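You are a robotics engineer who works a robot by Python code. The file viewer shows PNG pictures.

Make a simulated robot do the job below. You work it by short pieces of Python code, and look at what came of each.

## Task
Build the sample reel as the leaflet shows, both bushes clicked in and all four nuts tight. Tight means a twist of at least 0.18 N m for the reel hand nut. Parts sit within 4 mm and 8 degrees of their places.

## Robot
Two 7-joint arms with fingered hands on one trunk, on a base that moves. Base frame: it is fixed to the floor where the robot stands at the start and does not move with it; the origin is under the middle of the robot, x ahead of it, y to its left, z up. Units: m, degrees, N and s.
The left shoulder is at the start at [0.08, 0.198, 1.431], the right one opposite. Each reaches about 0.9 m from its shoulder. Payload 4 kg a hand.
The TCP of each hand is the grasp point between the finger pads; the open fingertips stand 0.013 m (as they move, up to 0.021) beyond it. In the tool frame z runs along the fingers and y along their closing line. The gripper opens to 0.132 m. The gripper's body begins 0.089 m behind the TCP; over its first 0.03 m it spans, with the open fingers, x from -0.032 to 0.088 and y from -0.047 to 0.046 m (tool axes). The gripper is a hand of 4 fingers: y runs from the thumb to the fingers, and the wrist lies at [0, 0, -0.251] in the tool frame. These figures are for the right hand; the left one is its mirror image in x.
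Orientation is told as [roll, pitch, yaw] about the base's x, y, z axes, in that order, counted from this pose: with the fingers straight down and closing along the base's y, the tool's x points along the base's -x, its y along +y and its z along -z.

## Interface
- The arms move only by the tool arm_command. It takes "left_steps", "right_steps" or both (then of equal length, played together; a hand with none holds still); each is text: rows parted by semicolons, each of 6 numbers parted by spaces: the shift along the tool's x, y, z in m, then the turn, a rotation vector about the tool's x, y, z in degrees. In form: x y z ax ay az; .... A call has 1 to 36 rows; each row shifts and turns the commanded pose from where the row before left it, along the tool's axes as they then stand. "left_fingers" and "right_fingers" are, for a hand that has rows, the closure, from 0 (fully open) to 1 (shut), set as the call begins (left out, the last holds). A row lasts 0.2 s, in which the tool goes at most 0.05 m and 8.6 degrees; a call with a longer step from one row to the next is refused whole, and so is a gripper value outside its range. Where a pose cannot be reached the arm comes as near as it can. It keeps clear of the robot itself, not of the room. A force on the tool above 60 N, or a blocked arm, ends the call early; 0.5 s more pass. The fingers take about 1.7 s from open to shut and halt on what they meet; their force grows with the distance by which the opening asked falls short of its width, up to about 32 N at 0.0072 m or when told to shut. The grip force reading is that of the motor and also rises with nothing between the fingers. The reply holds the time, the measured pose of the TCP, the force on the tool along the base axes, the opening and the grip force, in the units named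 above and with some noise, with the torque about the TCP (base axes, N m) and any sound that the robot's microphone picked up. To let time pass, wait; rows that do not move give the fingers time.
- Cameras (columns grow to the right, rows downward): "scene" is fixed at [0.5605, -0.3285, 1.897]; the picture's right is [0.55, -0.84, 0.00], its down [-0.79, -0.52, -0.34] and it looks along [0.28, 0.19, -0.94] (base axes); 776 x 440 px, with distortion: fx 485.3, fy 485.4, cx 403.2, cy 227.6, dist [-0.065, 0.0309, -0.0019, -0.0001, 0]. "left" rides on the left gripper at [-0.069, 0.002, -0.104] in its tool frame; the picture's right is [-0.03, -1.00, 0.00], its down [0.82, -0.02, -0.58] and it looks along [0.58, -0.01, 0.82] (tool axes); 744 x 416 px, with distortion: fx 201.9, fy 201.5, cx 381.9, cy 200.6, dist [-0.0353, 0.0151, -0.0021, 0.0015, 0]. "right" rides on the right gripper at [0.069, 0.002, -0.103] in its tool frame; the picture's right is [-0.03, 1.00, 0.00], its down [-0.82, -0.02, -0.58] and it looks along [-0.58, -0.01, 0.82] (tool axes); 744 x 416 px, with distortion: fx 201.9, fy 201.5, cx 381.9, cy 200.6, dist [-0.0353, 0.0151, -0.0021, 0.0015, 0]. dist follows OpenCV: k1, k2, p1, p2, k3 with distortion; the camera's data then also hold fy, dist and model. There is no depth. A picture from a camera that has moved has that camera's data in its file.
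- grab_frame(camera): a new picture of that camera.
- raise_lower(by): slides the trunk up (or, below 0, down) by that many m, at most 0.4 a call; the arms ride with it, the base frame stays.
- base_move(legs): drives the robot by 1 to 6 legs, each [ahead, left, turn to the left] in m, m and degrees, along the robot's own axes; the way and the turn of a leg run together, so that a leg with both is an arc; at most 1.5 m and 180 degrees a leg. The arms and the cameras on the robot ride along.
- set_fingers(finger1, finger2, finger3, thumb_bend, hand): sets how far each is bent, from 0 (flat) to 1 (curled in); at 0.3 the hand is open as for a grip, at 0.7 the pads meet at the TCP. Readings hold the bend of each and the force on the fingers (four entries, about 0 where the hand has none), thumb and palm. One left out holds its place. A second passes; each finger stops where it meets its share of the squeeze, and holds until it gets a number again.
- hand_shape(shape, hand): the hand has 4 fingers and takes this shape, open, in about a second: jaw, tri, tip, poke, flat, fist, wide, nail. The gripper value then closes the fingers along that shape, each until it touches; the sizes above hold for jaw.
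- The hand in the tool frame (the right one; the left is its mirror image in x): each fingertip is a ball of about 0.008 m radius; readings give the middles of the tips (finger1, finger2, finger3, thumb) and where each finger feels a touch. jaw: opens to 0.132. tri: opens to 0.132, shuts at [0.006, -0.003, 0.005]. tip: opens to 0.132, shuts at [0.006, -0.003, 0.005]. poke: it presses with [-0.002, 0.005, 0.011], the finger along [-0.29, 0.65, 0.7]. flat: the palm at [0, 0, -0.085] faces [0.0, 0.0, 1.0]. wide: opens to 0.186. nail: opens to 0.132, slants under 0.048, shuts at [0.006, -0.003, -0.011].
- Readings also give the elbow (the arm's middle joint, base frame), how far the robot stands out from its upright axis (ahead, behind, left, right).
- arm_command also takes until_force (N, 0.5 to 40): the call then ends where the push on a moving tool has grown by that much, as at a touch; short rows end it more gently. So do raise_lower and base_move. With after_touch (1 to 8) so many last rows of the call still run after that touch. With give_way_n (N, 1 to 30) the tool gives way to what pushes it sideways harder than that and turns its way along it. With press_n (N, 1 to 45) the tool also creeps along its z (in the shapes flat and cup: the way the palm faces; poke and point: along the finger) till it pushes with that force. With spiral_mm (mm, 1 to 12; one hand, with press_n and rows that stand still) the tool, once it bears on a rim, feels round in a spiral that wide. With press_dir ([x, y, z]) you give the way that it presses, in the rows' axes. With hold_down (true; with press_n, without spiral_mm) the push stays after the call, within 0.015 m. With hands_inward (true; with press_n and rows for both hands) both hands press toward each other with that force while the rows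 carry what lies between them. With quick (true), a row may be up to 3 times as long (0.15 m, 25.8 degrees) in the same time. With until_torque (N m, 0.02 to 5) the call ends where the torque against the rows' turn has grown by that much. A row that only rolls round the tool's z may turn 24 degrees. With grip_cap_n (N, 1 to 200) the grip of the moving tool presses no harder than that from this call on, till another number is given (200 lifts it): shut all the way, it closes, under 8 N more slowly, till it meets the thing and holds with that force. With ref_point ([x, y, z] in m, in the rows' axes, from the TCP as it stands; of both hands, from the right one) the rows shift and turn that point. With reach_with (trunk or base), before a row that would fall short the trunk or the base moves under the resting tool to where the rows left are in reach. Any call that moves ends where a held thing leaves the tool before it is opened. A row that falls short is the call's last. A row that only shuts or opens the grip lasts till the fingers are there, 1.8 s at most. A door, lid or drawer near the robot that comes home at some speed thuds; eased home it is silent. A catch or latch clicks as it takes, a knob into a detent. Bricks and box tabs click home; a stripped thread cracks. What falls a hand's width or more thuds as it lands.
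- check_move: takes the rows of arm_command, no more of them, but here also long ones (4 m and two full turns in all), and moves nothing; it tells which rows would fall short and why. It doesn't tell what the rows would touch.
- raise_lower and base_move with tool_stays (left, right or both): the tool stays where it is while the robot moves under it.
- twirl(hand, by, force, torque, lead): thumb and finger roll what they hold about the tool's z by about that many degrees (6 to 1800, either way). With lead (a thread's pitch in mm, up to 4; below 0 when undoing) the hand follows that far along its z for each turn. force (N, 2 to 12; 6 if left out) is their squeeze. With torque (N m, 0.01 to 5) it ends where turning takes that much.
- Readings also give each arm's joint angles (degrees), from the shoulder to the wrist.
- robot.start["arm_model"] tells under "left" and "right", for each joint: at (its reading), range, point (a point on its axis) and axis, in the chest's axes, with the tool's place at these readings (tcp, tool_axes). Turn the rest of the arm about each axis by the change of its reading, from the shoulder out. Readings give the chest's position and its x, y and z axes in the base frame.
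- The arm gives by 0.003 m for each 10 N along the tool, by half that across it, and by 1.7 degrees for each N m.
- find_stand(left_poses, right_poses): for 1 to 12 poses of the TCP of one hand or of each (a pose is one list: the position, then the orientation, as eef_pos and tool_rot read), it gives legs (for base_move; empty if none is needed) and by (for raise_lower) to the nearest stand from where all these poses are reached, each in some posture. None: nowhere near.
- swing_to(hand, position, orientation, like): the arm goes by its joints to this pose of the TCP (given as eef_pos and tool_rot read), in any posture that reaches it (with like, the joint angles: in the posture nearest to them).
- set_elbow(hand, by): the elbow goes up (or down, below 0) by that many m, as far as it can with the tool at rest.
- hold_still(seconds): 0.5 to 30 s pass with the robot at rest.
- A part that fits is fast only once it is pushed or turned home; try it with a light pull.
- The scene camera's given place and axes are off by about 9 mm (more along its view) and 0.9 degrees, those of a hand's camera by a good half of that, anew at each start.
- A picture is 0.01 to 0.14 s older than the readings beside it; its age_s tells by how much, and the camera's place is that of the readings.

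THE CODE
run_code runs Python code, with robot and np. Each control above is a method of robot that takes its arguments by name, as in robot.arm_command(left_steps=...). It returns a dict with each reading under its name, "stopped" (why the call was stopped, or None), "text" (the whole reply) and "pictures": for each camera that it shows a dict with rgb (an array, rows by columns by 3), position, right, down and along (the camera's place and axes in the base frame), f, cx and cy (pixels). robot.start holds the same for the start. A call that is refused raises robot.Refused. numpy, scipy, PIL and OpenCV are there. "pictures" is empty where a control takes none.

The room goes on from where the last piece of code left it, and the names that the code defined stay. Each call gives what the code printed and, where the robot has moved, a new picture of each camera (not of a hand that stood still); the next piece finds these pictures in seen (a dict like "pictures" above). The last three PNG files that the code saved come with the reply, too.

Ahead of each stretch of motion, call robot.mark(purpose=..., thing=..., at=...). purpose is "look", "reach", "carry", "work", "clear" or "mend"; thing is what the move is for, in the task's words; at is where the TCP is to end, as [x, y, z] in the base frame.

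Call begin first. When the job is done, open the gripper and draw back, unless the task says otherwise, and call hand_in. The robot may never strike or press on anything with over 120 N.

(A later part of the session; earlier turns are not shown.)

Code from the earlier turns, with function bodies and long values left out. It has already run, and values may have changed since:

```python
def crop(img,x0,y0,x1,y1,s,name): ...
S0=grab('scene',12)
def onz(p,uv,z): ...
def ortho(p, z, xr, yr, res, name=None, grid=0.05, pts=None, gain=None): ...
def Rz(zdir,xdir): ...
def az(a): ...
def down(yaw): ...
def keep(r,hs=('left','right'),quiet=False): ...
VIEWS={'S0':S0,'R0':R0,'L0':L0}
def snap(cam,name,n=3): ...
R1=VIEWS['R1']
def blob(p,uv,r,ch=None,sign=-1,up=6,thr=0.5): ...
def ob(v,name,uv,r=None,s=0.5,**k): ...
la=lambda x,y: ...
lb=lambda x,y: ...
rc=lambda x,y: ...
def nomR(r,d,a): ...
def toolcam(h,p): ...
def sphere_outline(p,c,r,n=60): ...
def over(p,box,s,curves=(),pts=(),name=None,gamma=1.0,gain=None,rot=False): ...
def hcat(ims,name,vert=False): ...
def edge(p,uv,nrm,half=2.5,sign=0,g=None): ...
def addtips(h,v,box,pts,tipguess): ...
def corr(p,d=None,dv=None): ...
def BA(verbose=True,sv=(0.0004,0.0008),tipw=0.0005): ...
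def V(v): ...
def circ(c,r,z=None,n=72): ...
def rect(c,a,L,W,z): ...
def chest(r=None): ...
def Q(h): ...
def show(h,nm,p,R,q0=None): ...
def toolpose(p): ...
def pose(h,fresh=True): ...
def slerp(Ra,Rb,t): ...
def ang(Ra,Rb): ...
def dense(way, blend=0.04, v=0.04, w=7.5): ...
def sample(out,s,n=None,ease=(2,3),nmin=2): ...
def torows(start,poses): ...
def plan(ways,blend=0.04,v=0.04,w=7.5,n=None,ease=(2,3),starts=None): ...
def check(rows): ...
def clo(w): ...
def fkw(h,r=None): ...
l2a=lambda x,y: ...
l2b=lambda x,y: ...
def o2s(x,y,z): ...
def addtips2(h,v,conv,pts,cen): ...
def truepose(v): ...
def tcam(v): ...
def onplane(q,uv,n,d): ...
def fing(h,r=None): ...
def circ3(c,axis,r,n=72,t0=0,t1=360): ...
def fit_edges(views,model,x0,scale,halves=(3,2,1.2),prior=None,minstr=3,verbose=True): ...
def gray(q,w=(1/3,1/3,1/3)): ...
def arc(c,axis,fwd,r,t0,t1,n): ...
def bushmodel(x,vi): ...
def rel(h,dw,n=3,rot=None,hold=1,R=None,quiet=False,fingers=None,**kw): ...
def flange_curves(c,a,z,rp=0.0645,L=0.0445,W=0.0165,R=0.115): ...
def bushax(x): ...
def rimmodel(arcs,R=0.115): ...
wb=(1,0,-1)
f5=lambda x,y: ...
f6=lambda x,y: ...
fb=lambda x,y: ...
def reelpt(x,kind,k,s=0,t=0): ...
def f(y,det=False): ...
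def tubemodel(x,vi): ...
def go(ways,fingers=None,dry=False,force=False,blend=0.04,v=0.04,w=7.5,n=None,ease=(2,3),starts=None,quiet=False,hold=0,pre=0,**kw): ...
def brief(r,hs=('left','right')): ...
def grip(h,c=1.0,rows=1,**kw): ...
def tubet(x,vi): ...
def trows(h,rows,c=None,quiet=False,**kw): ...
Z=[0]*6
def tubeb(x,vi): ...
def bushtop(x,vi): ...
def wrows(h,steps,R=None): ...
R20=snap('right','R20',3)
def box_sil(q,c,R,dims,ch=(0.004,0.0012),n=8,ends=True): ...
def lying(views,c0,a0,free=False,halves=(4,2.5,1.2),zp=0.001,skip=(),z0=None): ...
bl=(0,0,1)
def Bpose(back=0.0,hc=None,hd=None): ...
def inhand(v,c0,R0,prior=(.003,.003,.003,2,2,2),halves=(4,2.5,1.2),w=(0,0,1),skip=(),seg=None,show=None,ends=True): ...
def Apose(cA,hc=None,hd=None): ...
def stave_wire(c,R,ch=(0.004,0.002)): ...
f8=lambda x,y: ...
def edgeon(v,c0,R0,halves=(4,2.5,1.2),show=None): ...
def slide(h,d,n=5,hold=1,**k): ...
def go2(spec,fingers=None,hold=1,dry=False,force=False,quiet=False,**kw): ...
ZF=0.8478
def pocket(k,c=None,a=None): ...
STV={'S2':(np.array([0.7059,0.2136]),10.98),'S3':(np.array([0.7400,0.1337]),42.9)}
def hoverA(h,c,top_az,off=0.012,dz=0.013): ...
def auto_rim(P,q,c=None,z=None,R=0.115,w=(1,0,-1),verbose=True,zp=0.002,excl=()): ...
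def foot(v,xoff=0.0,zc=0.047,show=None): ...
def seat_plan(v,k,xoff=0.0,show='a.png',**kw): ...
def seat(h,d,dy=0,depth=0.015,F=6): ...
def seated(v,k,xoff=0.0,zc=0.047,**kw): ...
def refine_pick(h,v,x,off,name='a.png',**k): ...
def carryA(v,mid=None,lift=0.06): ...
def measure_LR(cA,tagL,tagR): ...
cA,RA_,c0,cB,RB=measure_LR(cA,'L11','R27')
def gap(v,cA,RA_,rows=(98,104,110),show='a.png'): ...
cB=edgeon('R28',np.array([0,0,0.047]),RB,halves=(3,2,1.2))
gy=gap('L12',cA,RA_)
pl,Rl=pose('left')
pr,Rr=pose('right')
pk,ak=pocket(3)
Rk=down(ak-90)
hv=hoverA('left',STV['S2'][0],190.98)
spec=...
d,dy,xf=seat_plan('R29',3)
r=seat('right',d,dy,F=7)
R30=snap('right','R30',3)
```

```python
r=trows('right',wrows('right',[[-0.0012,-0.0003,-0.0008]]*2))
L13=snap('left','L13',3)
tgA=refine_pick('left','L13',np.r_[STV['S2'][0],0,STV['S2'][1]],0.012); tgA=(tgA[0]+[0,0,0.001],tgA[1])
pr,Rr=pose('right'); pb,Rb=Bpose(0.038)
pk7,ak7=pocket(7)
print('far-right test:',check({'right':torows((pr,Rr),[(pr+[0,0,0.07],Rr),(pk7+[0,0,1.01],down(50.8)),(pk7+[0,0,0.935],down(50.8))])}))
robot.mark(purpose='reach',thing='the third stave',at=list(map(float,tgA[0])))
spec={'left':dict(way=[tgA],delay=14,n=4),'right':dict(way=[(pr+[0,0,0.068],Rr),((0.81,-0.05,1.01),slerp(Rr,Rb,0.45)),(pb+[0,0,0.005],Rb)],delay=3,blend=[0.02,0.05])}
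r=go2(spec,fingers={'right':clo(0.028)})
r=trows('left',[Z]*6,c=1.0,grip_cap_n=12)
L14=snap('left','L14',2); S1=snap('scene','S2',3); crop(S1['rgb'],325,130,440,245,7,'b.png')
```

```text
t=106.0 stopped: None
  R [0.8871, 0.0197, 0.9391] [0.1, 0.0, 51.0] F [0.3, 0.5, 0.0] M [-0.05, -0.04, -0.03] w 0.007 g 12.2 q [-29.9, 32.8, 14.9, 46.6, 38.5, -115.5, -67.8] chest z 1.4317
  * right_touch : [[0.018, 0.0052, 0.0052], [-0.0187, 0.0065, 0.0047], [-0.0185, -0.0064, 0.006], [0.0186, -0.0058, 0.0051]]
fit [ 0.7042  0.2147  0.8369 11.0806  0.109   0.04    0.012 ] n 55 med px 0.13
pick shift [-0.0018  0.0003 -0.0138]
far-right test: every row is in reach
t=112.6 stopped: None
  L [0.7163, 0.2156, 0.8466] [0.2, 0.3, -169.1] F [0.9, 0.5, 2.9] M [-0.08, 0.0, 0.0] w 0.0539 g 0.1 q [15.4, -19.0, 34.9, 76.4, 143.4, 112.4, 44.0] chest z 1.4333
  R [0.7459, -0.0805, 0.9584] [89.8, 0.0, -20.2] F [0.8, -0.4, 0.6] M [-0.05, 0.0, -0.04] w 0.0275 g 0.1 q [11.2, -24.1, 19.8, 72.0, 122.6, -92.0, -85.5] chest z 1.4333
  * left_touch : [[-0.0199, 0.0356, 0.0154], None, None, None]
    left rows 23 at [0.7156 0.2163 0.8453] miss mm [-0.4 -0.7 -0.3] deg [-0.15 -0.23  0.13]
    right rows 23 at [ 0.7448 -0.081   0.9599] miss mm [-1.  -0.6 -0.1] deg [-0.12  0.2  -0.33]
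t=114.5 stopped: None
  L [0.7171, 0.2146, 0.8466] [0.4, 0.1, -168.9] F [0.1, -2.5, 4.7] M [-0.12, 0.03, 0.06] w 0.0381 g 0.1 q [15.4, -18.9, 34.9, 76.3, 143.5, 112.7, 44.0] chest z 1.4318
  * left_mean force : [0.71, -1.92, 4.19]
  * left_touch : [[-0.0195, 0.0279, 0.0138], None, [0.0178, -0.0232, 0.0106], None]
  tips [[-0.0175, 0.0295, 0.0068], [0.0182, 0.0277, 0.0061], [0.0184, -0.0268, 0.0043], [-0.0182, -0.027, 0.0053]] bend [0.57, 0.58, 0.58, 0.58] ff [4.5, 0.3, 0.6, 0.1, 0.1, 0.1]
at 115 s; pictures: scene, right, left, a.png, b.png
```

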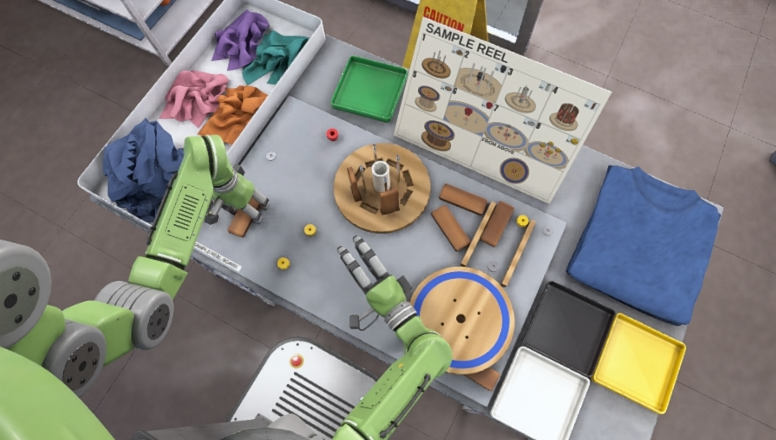

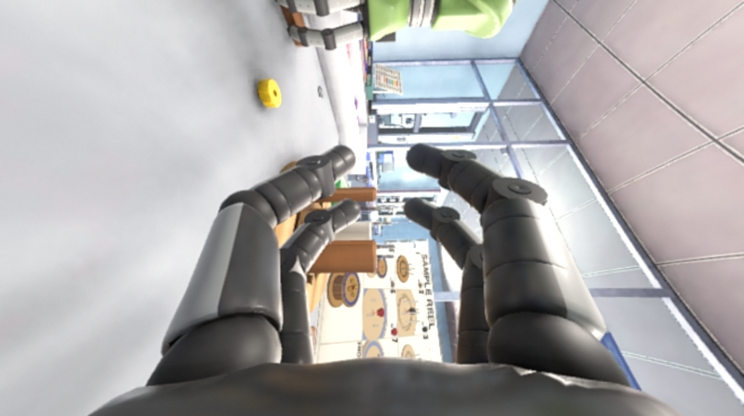

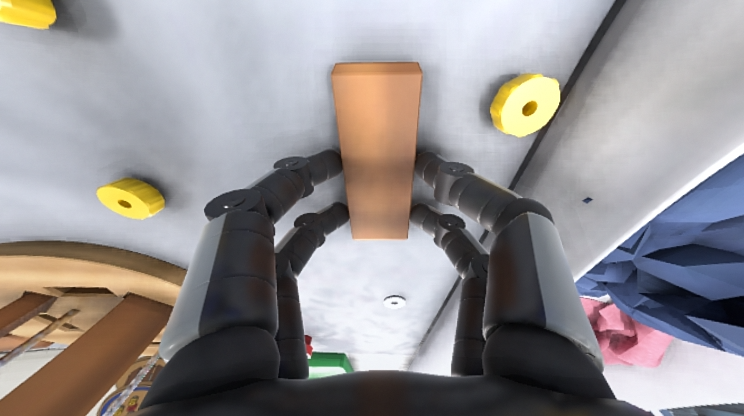

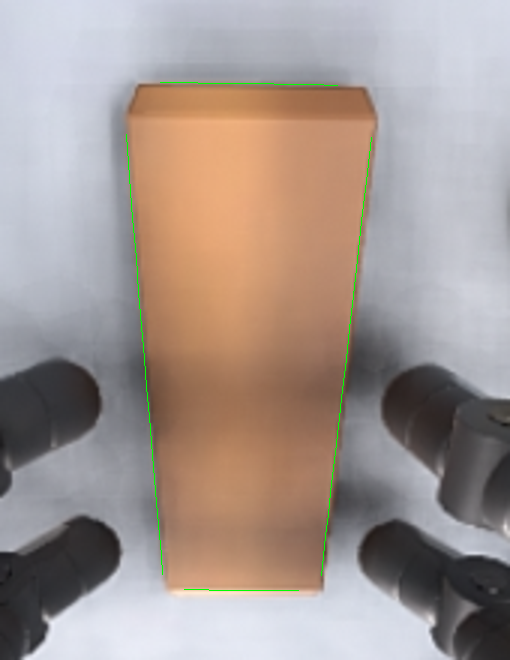

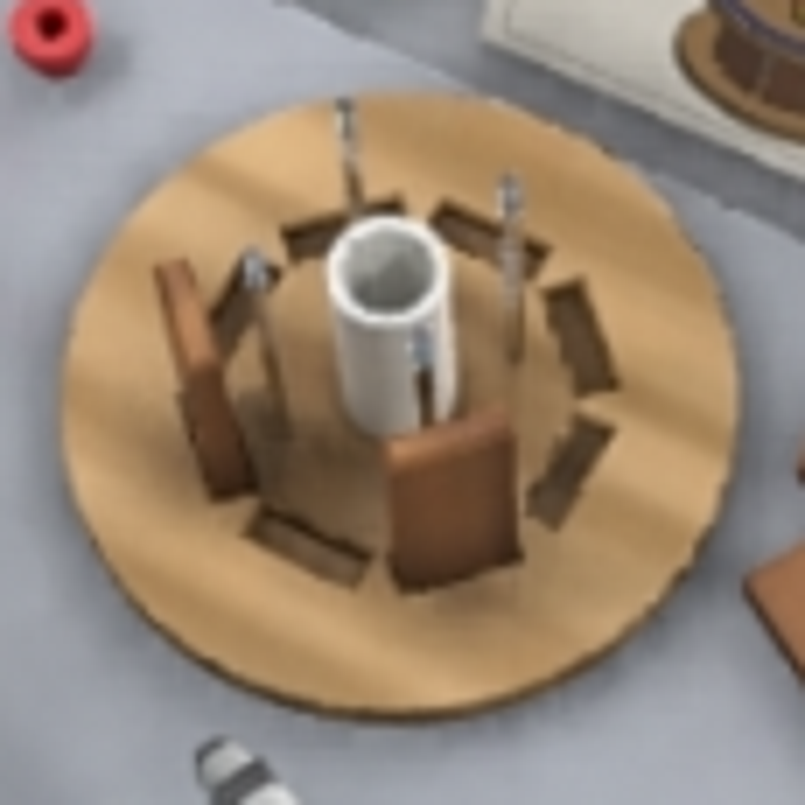

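```python
r=trows('left',[[0,0,-0.0015,0,0,0]]+[Z]*4,c=1.0,grip_cap_n=12)
L14=snap('left','L14',2)
```

```text
t=115.6 stopped: None
  L [0.7173, 0.2171, 0.8471] [0.0, 0.2, -169.0] F [-0.6, -0.8, 0.0] M [0.01, 0.0, 0.01] w 0.036 g 12.5 q [15.3, -19.1, 35.0, 76.5, 143.2, 112.6, 43.9] chest z 1.4325
  * left_mean force : [-0.15, 0.07, -0.11]
  * left_touch : [[-0.0179, 0.0196, 0.0051], [0.018, 0.0201, 0.0049], [0.0187, -0.02, 0.0054], [-0.0185, -0.0202, 0.0051]]
  tips [[-0.0185, 0.025, 0.0045], [0.0182, 0.025, 0.0049], [0.018, -0.0258, 0.0057], [-0.0179, -0.0251, 0.0052]] bend [0.6, 0.6, 0.6, 0.59] ff [10.5, 10.2, 10.0, 0.1, 10.7, 0.0]
at 116 s; pictures: scene
```

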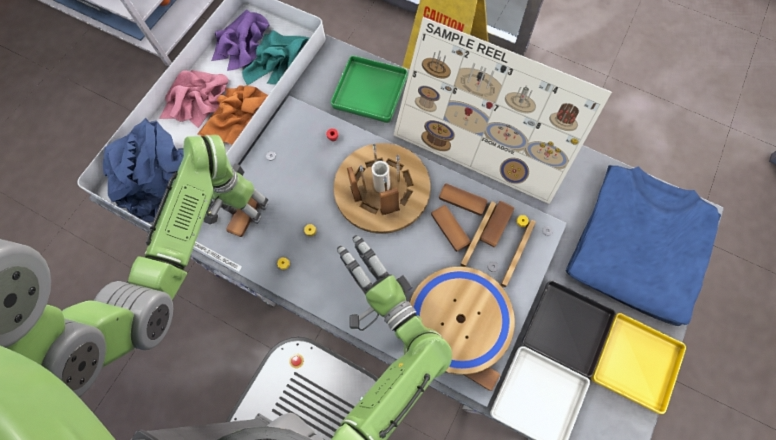

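```python
cA,RA_=carryA('L14',mid=[((0.77,0.10,0.963),down(238))])
cA,RA_,c0,cB,RB=measure_LR(cA,'L15','R31')
```

```text
fit [-0.0121  0.0005  0.0081  0.0596 -0.814  -0.6143] n 52 med px 0.25
t=118.8 stopped: None
  L [0.7798, 0.0099, 0.9644] [0.2, 0.2, -110.8] F [0.1, 0.3, -1.0] M [0.01, -0.02, -0.01] w 0.036 g 12.3 q [-18.6, -7.9, 36.6, 82.9, 122.0, 145.2, 115.0] chest z 1.4325
  * left_touch : [[-0.0181, 0.0202, 0.0049], [0.0179, 0.0199, 0.0051], [0.0198, -0.0198, 0.0058], [-0.0181, -0.0195, 0.0047]]
    left rows 14 at [0.7787 0.0096 0.9624] miss mm [-0.1 -1.9 -0.7] deg [-0.1  -0.03 -0.09] reading-cam [1.1 0.3 2. ]
fit [-0.0121  0.0003  0.0083  0.0795  0.675  -0.7446] n 54 med px 0.08
fit [-0.0016 -0.0017  0.0871] n 32 med px 0.22
by readings [-0.0001 -0.0021  0.0845] by B camera [-0.0016 -0.0017  0.0871] angles [ 0.29  0.86 -0.02]
at 119 s; pictures: scene, left, a.png
```

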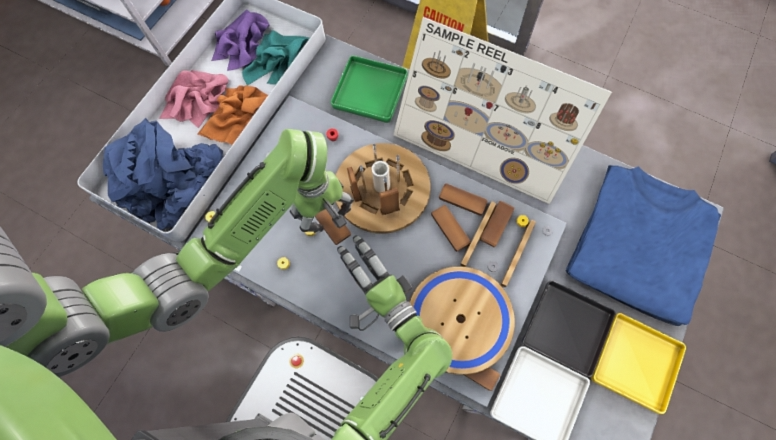

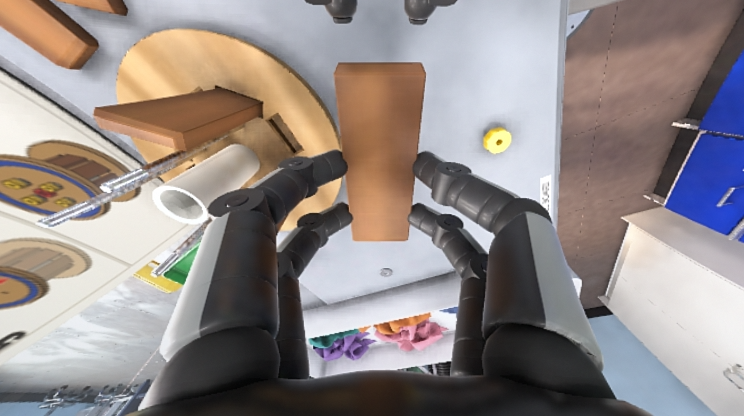

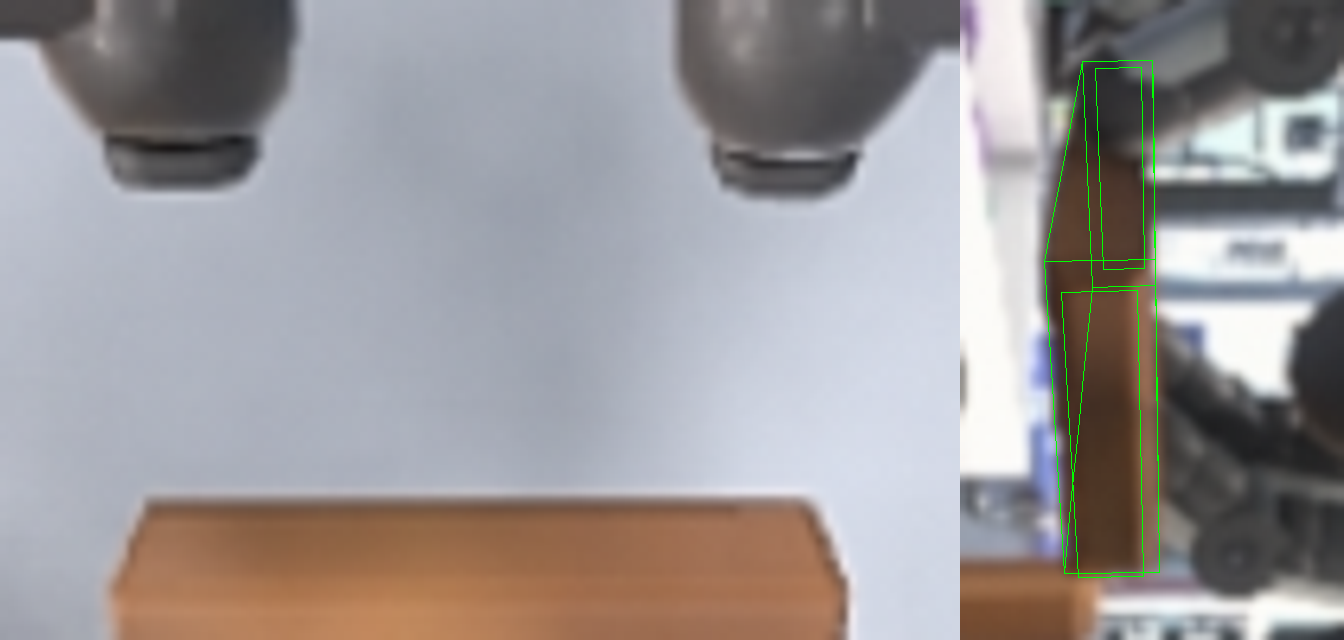

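```python
robot.mark(purpose='reach',thing="the third stave's end",at=list(map(float,Bpose()[0])))
r=slide('right',[0.0,-0.0022,0.0373])
L16=snap('left','L16',2); R32=snap('right','R32',3)
cB=edgeon('R32',np.array([0,0,0.047]),RB,halves=(3,2,1.2))
gy=gap('L16',cA,RA_)
def test(h,poses,dz=0,dx=0):
    s0=pose(h); ps=[(np.array(p,float)+[-dx,0,-dz],R) for p,R in poses]
    return check({h:torows(s0,ps)})[:230]
for dz in (0,-0.085):
    for hc in ((0.775,0.0),(0.81,0.03),(0.80,-0.05)):
        print(dz,hc,test('left',[((hc[0],hc[1]+0.04,1.04),down(200)),((hc[0],hc[1]+0.02,1.05),down(160))],dz))
    for k,yaw in ((0,95.8),(1,140.8),(6,185.8)):
        pk,ak=pocket(k); print(dz,'pocket',k,test('left',[((0.85,0.08,1.07),down(180)),(pk+[0,0,1.085],down(yaw)),(pk+[0,0,0.935],down(yaw))],dz))
```

```text
t=120.2 stopped: None
  R [0.7597, -0.0456, 0.9542] [89.8, 0.0, -20.2] F [-0.5, 0.0, 0.5] M [0.04, -0.03, -0.01] w 0.0275 g 0.0 q [2.2, -21.4, 18.8, 70.1, 122.3, -81.6, -90.8] chest z 1.4325
fit [-0.002   0.0007  0.0484] n 31 med px 0.19
gap offset, width [[0.0, 0.0224], [0.0001, 0.0225], [0.0001, 0.0232]]
0 (0.775, 0.0) every row is in reach
0 (0.81, 0.03) every row is in reach
0 (0.8, -0.05) every row is in reach
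0 pocket 0 left hand would fall short: row 3 (row 3: the arm is stretched; short by 0.027 m and 0.0 degrees; the last pose is in reach with the trunk moved by -0.05 m; with reach_with the robot looks for a place from which the rows are in re
0 pocket 1 every row is in reach
0 pocket 6 every row is in reach
-0.085 (0.775, 0.0) left hand would fall short: row 1, 2 (row 1: joint 3, 6 at its end (1 is at the shoulder); short by 0.013 m and 3.0 degrees; no clear posture reaches the last pose from here; it does with the base 0.0 m ahead and 0.1 to the left; 
-0.085 (0.81, 0.03) every row is in reach
-0.085 (0.8, -0.05) every row is in reach
-0.085 pocket 0 every row is in reach
-0.085 pocket 1 every row is in reach
-0.085 pocket 6 every row is in reach
at 120 s; pictures: scene, right, a.png
```

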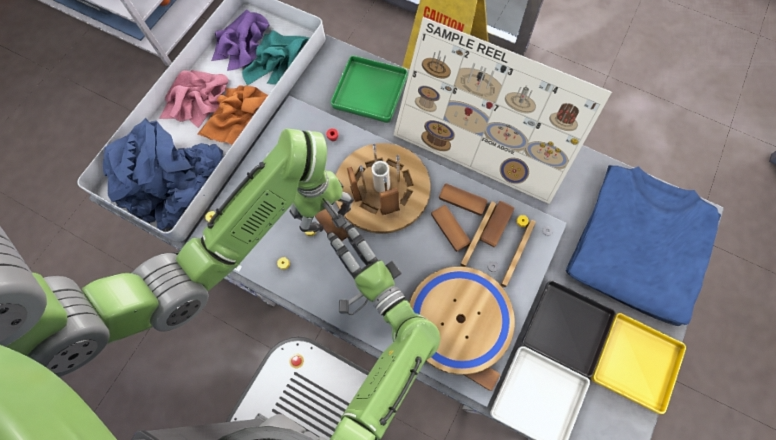

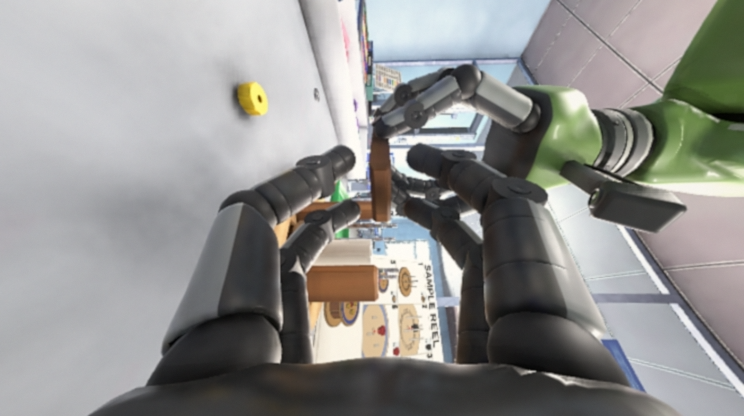

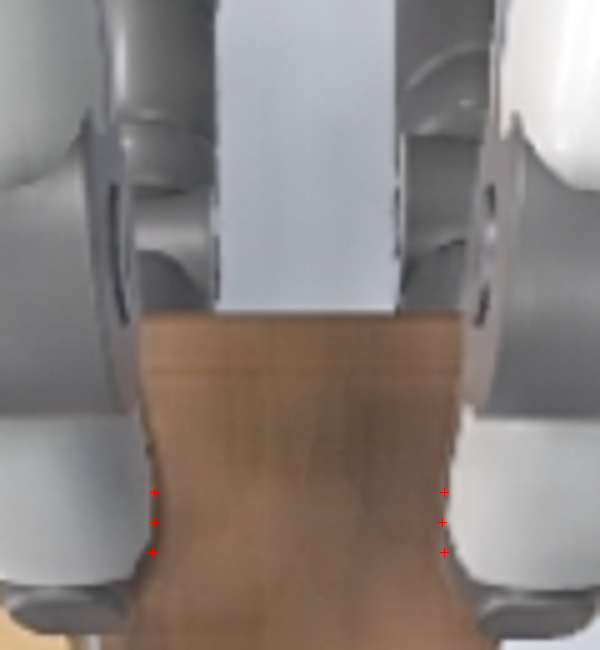

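```python
r=trows('right',[[gy,0.0005,0,0,0,0]]+[Z]*5,c=1.0,grip_cap_n=12)
assert min(r['right_finger forces'][i] for i in (0,1,2,4))>5
pl,Rl=pose('left'); pr,Rr=pose('right')
pk,ak=pocket(7); Rk=down(ak-90)
H2=np.array([0.80,0.0,0.952])
spec={'left':dict(way=[(pl+[0,0,0.03],Rl),((0.80,0.09,1.04),down(160))],delay=2,blend=0.015,ease=(2,3)),
      'right':dict(way=[((0.81,-0.125,1.005),slerp(Rr,Rk,0.6)),((0.94,-0.16,1.008),Rk),(pk+0.02*az(ak)+[0,0,1.005],Rk),(pk+[0,0,0.997],Rk),(pk+[0,0,ZF+0.1015+0.012],Rk)],delay=6,blend=[0.05,0.05,0.02,0.01],ease=(2,4))}
robot.mark(purpose='carry',thing='the third stave, to its pocket',at=list(map(float,pk+[0,0,ZF+0.0935])))
r=go2(spec,fingers={'left':clo(0.054)}); fing('right')
R33=snap('right','R33',4)
d,dy,xf=seat_plan('R33',7)
```

```text
t=122.2 stopped: None
  R [0.7597, -0.0458, 0.9563] [89.8, 0.0, -20.2] F [0.7, 0.0, -0.1] M [-0.03, 0.0, 0.02] w 0.0087 g 12.3 q [2.3, -21.6, 18.9, 70.3, 122.2, -81.6, -90.7] chest z 1.4321
  * right_mean force : [0.04, 0.45, 0.03]
  * right_touch : [[0.0185, 0.0053, 0.0041], [-0.0182, 0.0049, 0.0047], [-0.0178, -0.0065, 0.0045], [0.0191, -0.0067, 0.0052]]
  tips [[0.0176, 0.0095, 0.005], [-0.0179, 0.0098, 0.0053], [-0.018, -0.0131, 0.0046], [0.0182, -0.0122, 0.005]] bend [0.69, 0.69, 0.68, 0.67] ff [11.2, 10.3, 9.6, 0.0, 11.8, 0.0]
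t=130.5 stopped: None
  L [0.801, 0.0915, 1.041] [-0.2, -0.1, 160.2] F [0.4, -0.5, -1.0] M [-0.01, 0.04, 0.03] w 0.0541 g 0.1 q [-6.6, -21.8, 79.0, 55.1, 120.6, 146.8, 12.6] chest z 1.4288
  R [0.9881, -0.0606, 0.9626] [-0.2, 0.1, -129.2] F [0.5, 0.9, -0.2] M [0.0, -0.01, 0.03] w 0.0082 g 11.6 q [-17.9, 49.4, 19.1, 14.1, 30.6, -99.0, 92.3] chest z 1.4288
  * right_touch : [[0.0184, 0.0051, 0.0044], [-0.018, 0.0051, 0.0057], [-0.0181, -0.007, 0.0043], [0.0181, -0.0076, 0.0048]]
    left rows 31 at [0.7999 0.0914 1.0391] miss mm [-0.1  1.4 -0.9] deg [0.09 0.07 0.32]
    right rows 31 at [ 0.987  -0.0601  0.9632] miss mm [-1.8  0.   1.9] deg [0.17 0.23 0.01]
  tips [[0.0176, 0.0095, 0.005], [-0.0179, 0.0098, 0.0053], [-0.0181, -0.0125, 0.0039], [0.0182, -0.0122, 0.005]] bend [0.69, 0.69, 0.68, 0.67] ff [11.1, 10.1, 10.0, 0.0, 11.0, 0.0]
arcs [(np.float64(2.5), np.float64(12.5)), (np.float64(87.5), np.float64(132.5)), (np.float64(280.0), np.float64(287.5)), (np.float64(315.0), np.float64(355.0))]
fit [ 0.9374 -0.0193  0.8479  0.115 ] n 40 med px 0.06
fit [0.0002 0.0003] n 32 med px 1.10
foot in tool [0.0002 0.0003 0.1015] to pocket mouth [ 0.0002 -0.     -0.0139] dyaw -0.01
at 130 s; pictures: scene, right, left, a.png
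```

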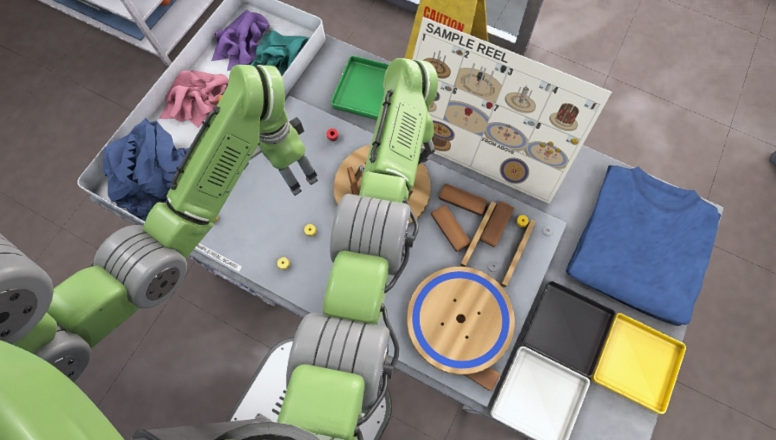

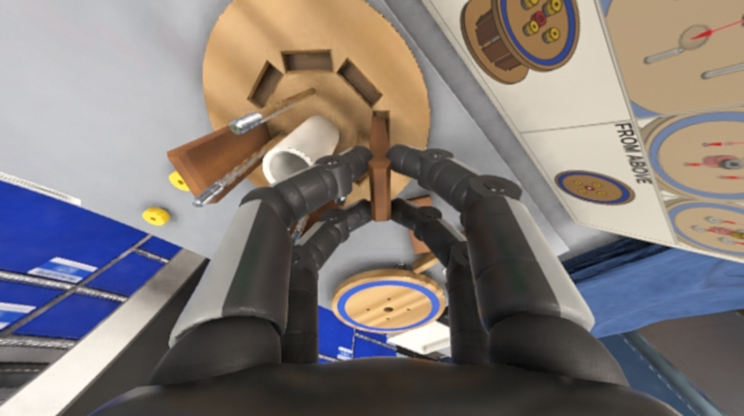

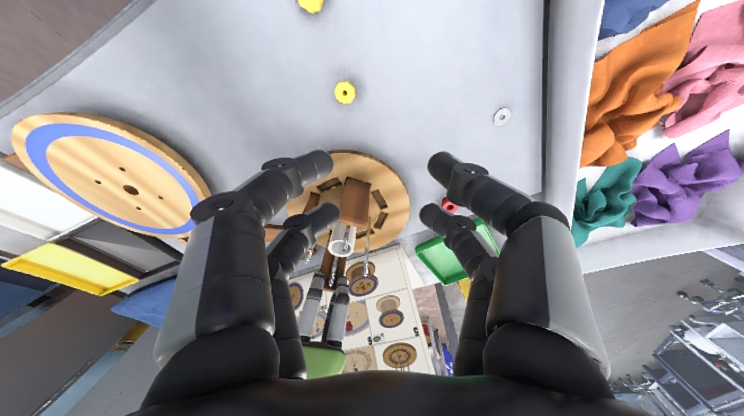

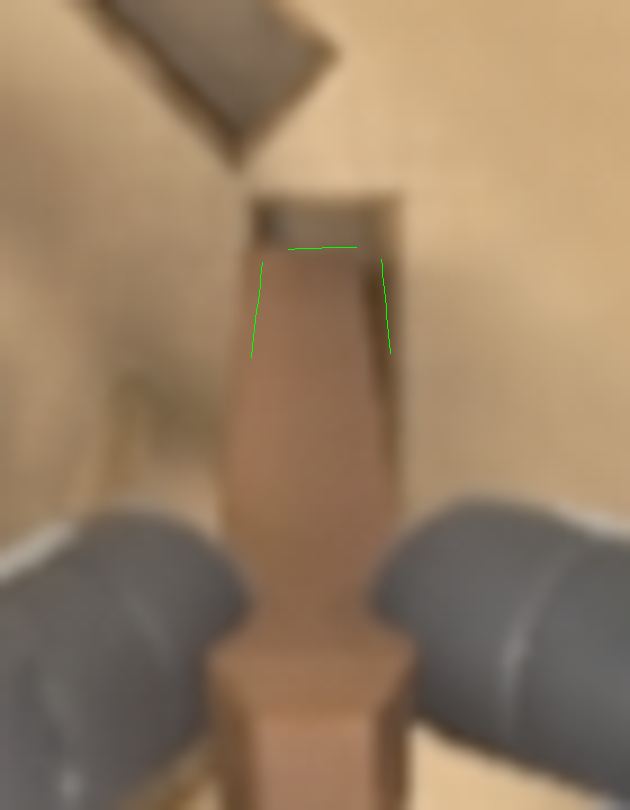

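```python
def seat(h,d,dy=0,extra=0.0025,F=14):
    p0,R=pose(h); tot=-d[2]+0.008+extra; n=int(np.ceil(tot/0.004))
    rows=wrows(h,[[d[0]/2,d[1]/2,-tot/n]]*2+[[0,0,-tot/n]]*(n-2)+[[0,0,0]],R); rows[0][5]=-dy/2; rows[1][5]=-dy/2
    r=trows(h,rows,until_force=F); dd=pose(h)[0]-p0; print('moved',dd,'depth in pocket %.4f'%(d[2]-dd[2])); return r
d2=d+0.0019*az(-39.2)
robot.mark(purpose='work',thing='the third stave, pressed into its pocket',at=list(map(float,pk+[0,0,ZF+0.0935])))
r=seat('right',d2,dy)
R34=snap('right','R34',3); e=seated('R34',7)
over(corr(R34),(340,90,425,235),6,gamma=0.7,name='a.png');
```

```text
t=132.5 stopped: None
  R [0.9905, -0.0615, 0.9409] [-0.2, 0.1, -129.2] F [-0.6, -1.9, 6.4] M [0.0, 0.03, 0.0] w 0.0083 g 12.4 q [-17.6, 58.2, 4.8, 14.1, 27.6, -92.0, 89.0] chest z 1.4296
  * right_touch : [[0.0182, 0.0046, 0.0054], [-0.0186, 0.0057, 0.0048], [-0.0183, -0.0062, 0.0045], [0.0195, -0.0071, 0.006]]
moved [ 0.0052 -0.0012 -0.0212] depth in pocket 0.0073
flange [ 0.9394 -0.0196  0.8476] stave top rel pocket mouth [ 0.003  -0.0011  0.1019]
at 133 s; pictures: scene, right, a.png
```

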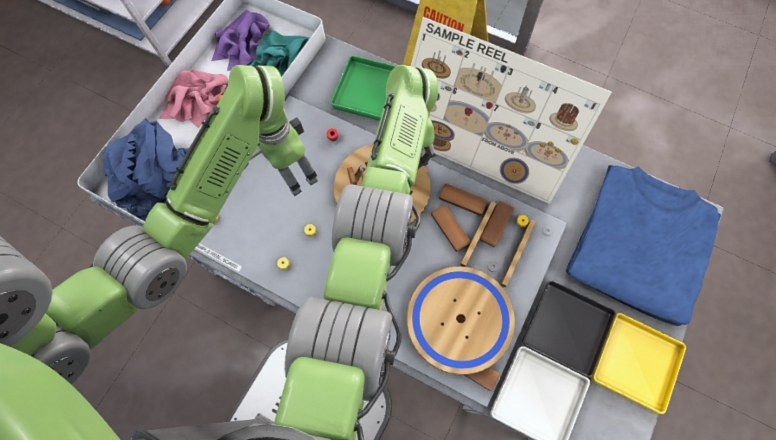

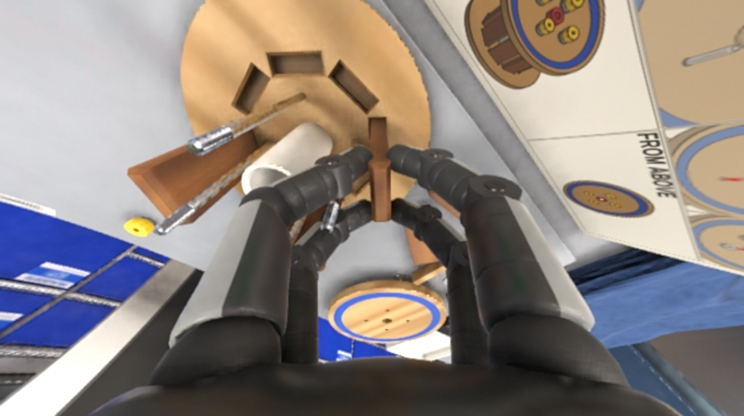

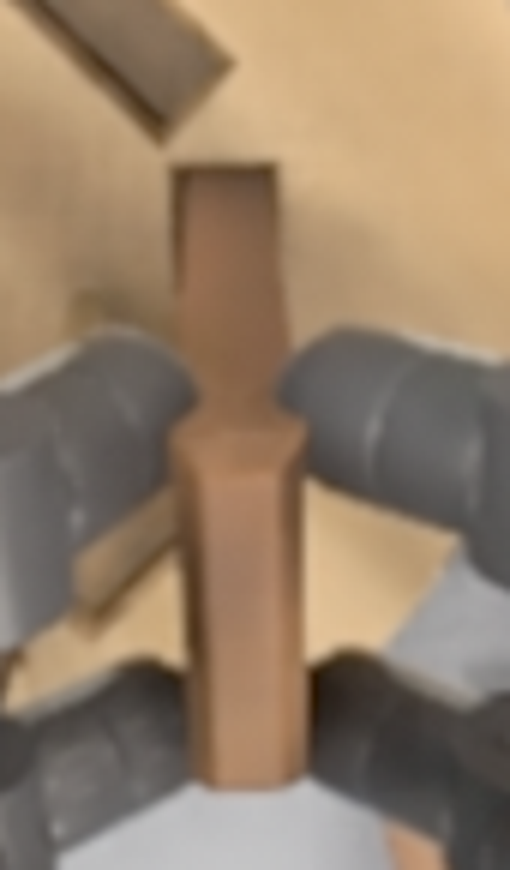

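```python
ZB=0.8312
vs=[(V('S0'),gray(S0,wb)),(V('R1'),gray(R1,wb))]
x4_,m4=lying(vs[:1],(0.938,-0.209),63,halves=(3,2,1.2),zp=1e-5,z0=0.838)
x5_,m5=lying(vs[:1],(1.017,-0.197),98,halves=(3,2,1.2),zp=1e-5,z0=0.838)
x6_,m6=lying(vs[:1],(1.008,-0.295),5,halves=(3,2,1.2),zp=1e-5,z0=0.838,skip=(('long',1),))
pts=[rect(x[:2],x[3],0.109,0.04,0.843) for x in (x4_,x5_,x6_)]
ortho(V('S0'),0.843,(0.84,1.10),(-0.45,-0.11),0.00025,'a.png',grid=0.02,pts=pts)
ortho(V('R1'),0.843,(0.84,1.10),(-0.45,-0.11),0.00025,'b.png',grid=0.02,pts=pts)
ortho(corr(R20),0.843,(0.84,1.10),(-0.45,-0.11),0.00025,'c.png',grid=0.02,pts=pts);
```

```text
fit [ 0.9408 -0.2098  0.838  64.613   0.109   0.04    0.012 ] n 55 med px 0.15
fit [ 1.0182 -0.1974  0.838  99.7609  0.109   0.04    0.012 ] n 55 med px 0.13
fit [ 1.0102 -0.296   0.838   4.8041  0.109   0.04    0.012 ] n 39 med px 0.06
at 133 s; pictures: a.png, b.png, c.png
```

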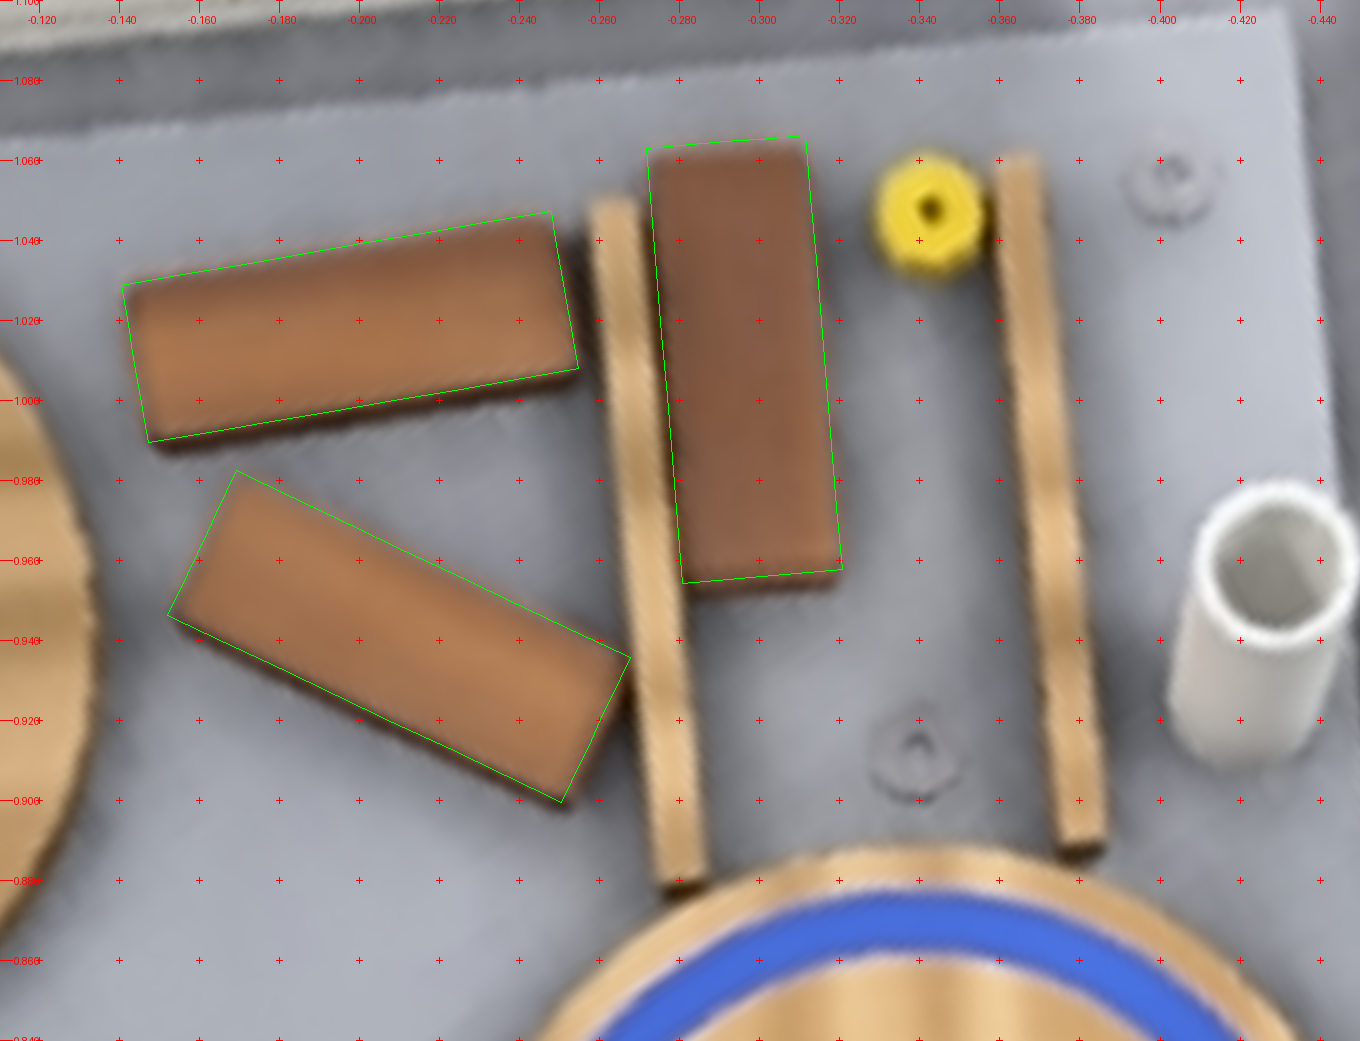

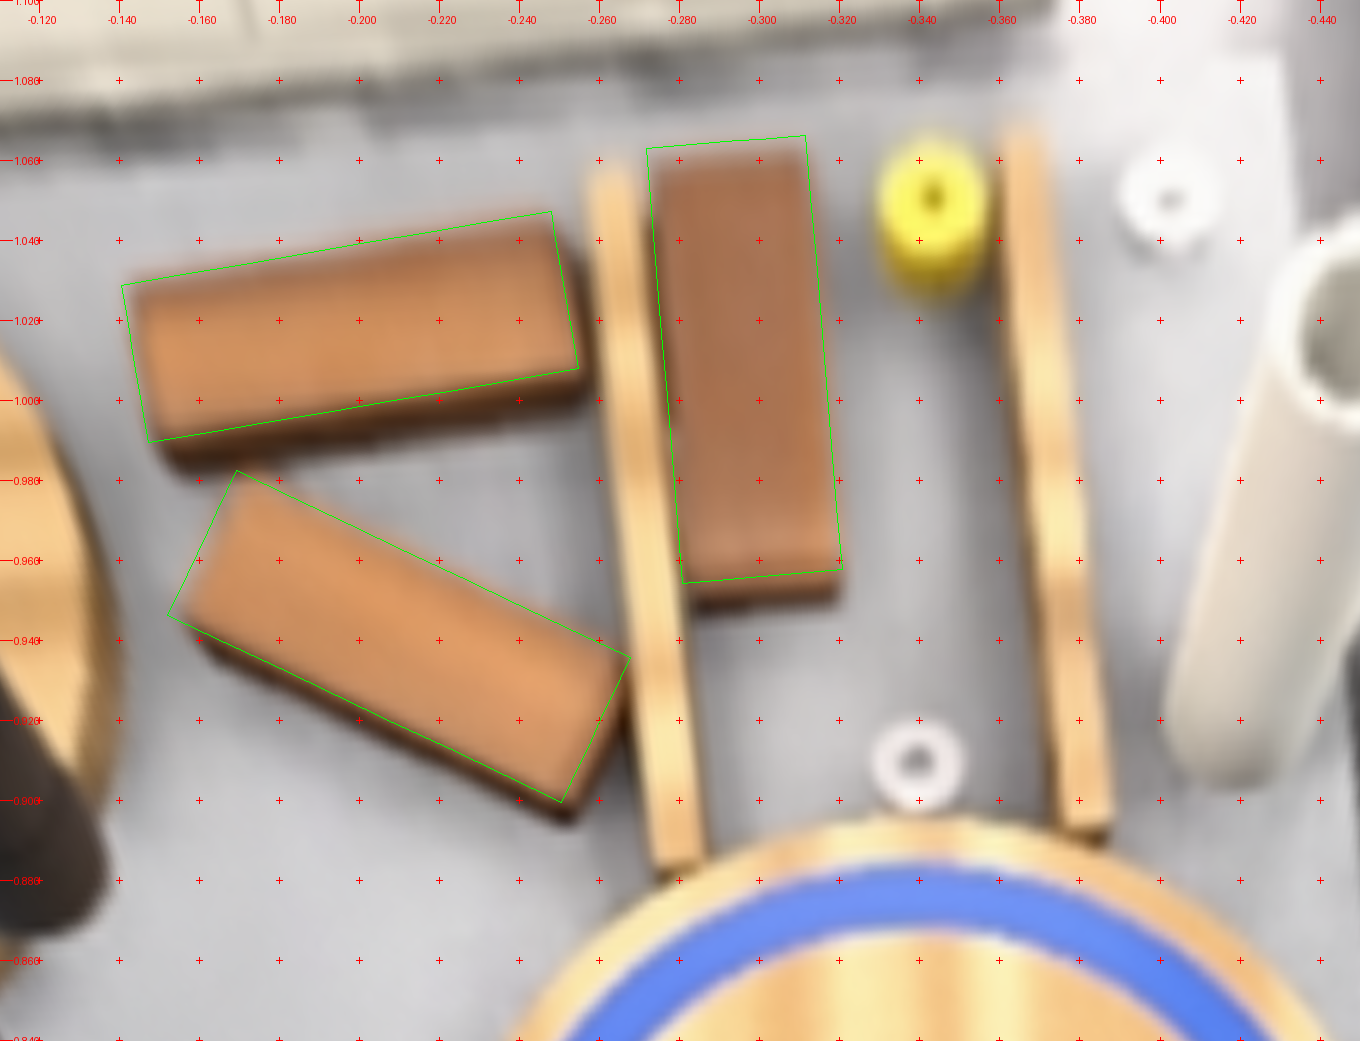

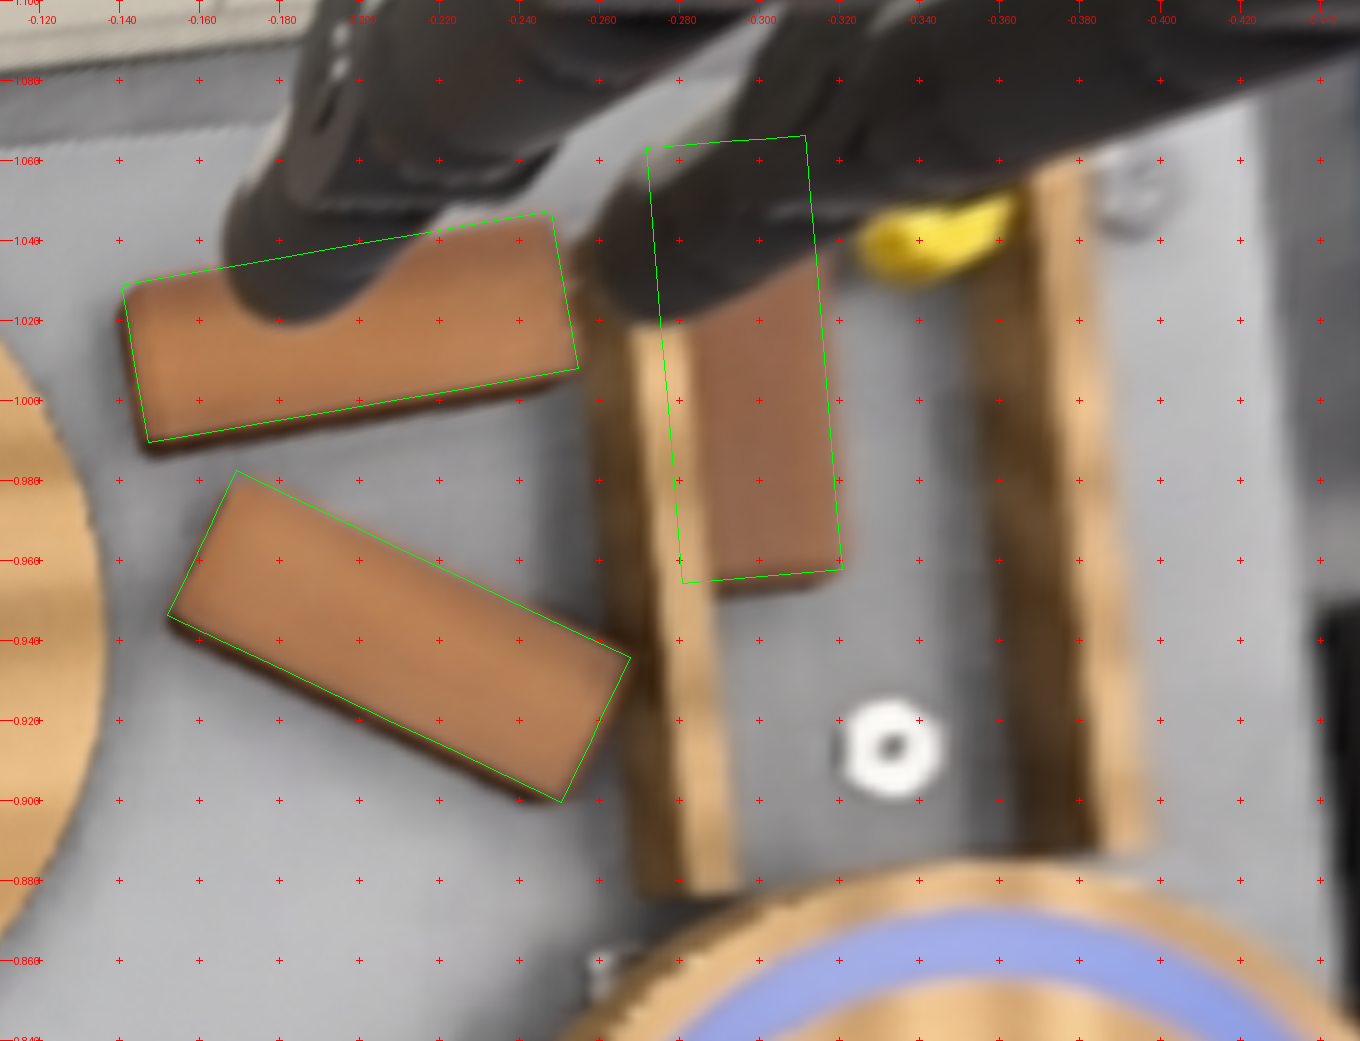

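```python
pr,Rr=pose('right'); hv=hoverA('right',x4_[:2],x4_[3],off=0.006,dz=0.016)
robot.mark(purpose='reach',thing='the fourth stave',at=list(map(float,hv[0]-[0,0,0.014])))
r=go2({'right':dict(way=[(pr+[-0.001,0,0.066],Rr),(np.r_[hv[0][:2]+[0.005,0.01],0.99],hv[1]),hv],delay=2,blend=[0.02,0.07],ease=(2,4))},fingers={'right':clo(0.052)})
R35=snap('right','R35',4)
def refine_pick(h,v,x,off,name='a.png',**k):
    P=VIEWS[v]; xx,m=lying([(corr(P),gray(P,bl))],x[:2],x[3],halves=(6,4,2,1.2),zp=0.002,**k)
    p,R=toolpose(P); cam=R@np.array([-1. if h=='left' else 1.,0,0]); a=xx[3] if az(xx[3])@cam>0 else xx[3]+180
    tg=np.r_[xx[:2],xx[2]-0.006+0.0155]-off*az(a)
    if name: over(corr(P),(280,20,490,250),4,[c for c,s in m(xx,0)],name=name)
    print('pick shift',tg-p); return tg,down(a if h=='left' else a+180)
tgA=refine_pick('right','R35',x4_,0.006)
```

```text
t=138.5 stopped: None
  R [0.937, -0.2153, 0.8549] [-0.2, 0.1, -115.2] F [-0.1, 0.5, 0.7] M [-0.01, -0.03, 0.0] w 0.0528 g 0.0 q [-3.8, 20.5, 26.9, 34.4, 30.1, -98.1, 63.9] chest z 1.4305
    right rows 15 at [ 0.9363 -0.2147  0.8555] miss mm [-2.   0.5 -4.7] deg [0.11 0.2  0.06]
fit [ 0.94   -0.2087  0.8399 64.2216  0.109   0.04    0.012 ] n 55 med px 0.18
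pick shift [ 0.001   0.0006 -0.0061]
at 138 s; pictures: scene, right, a.png
```

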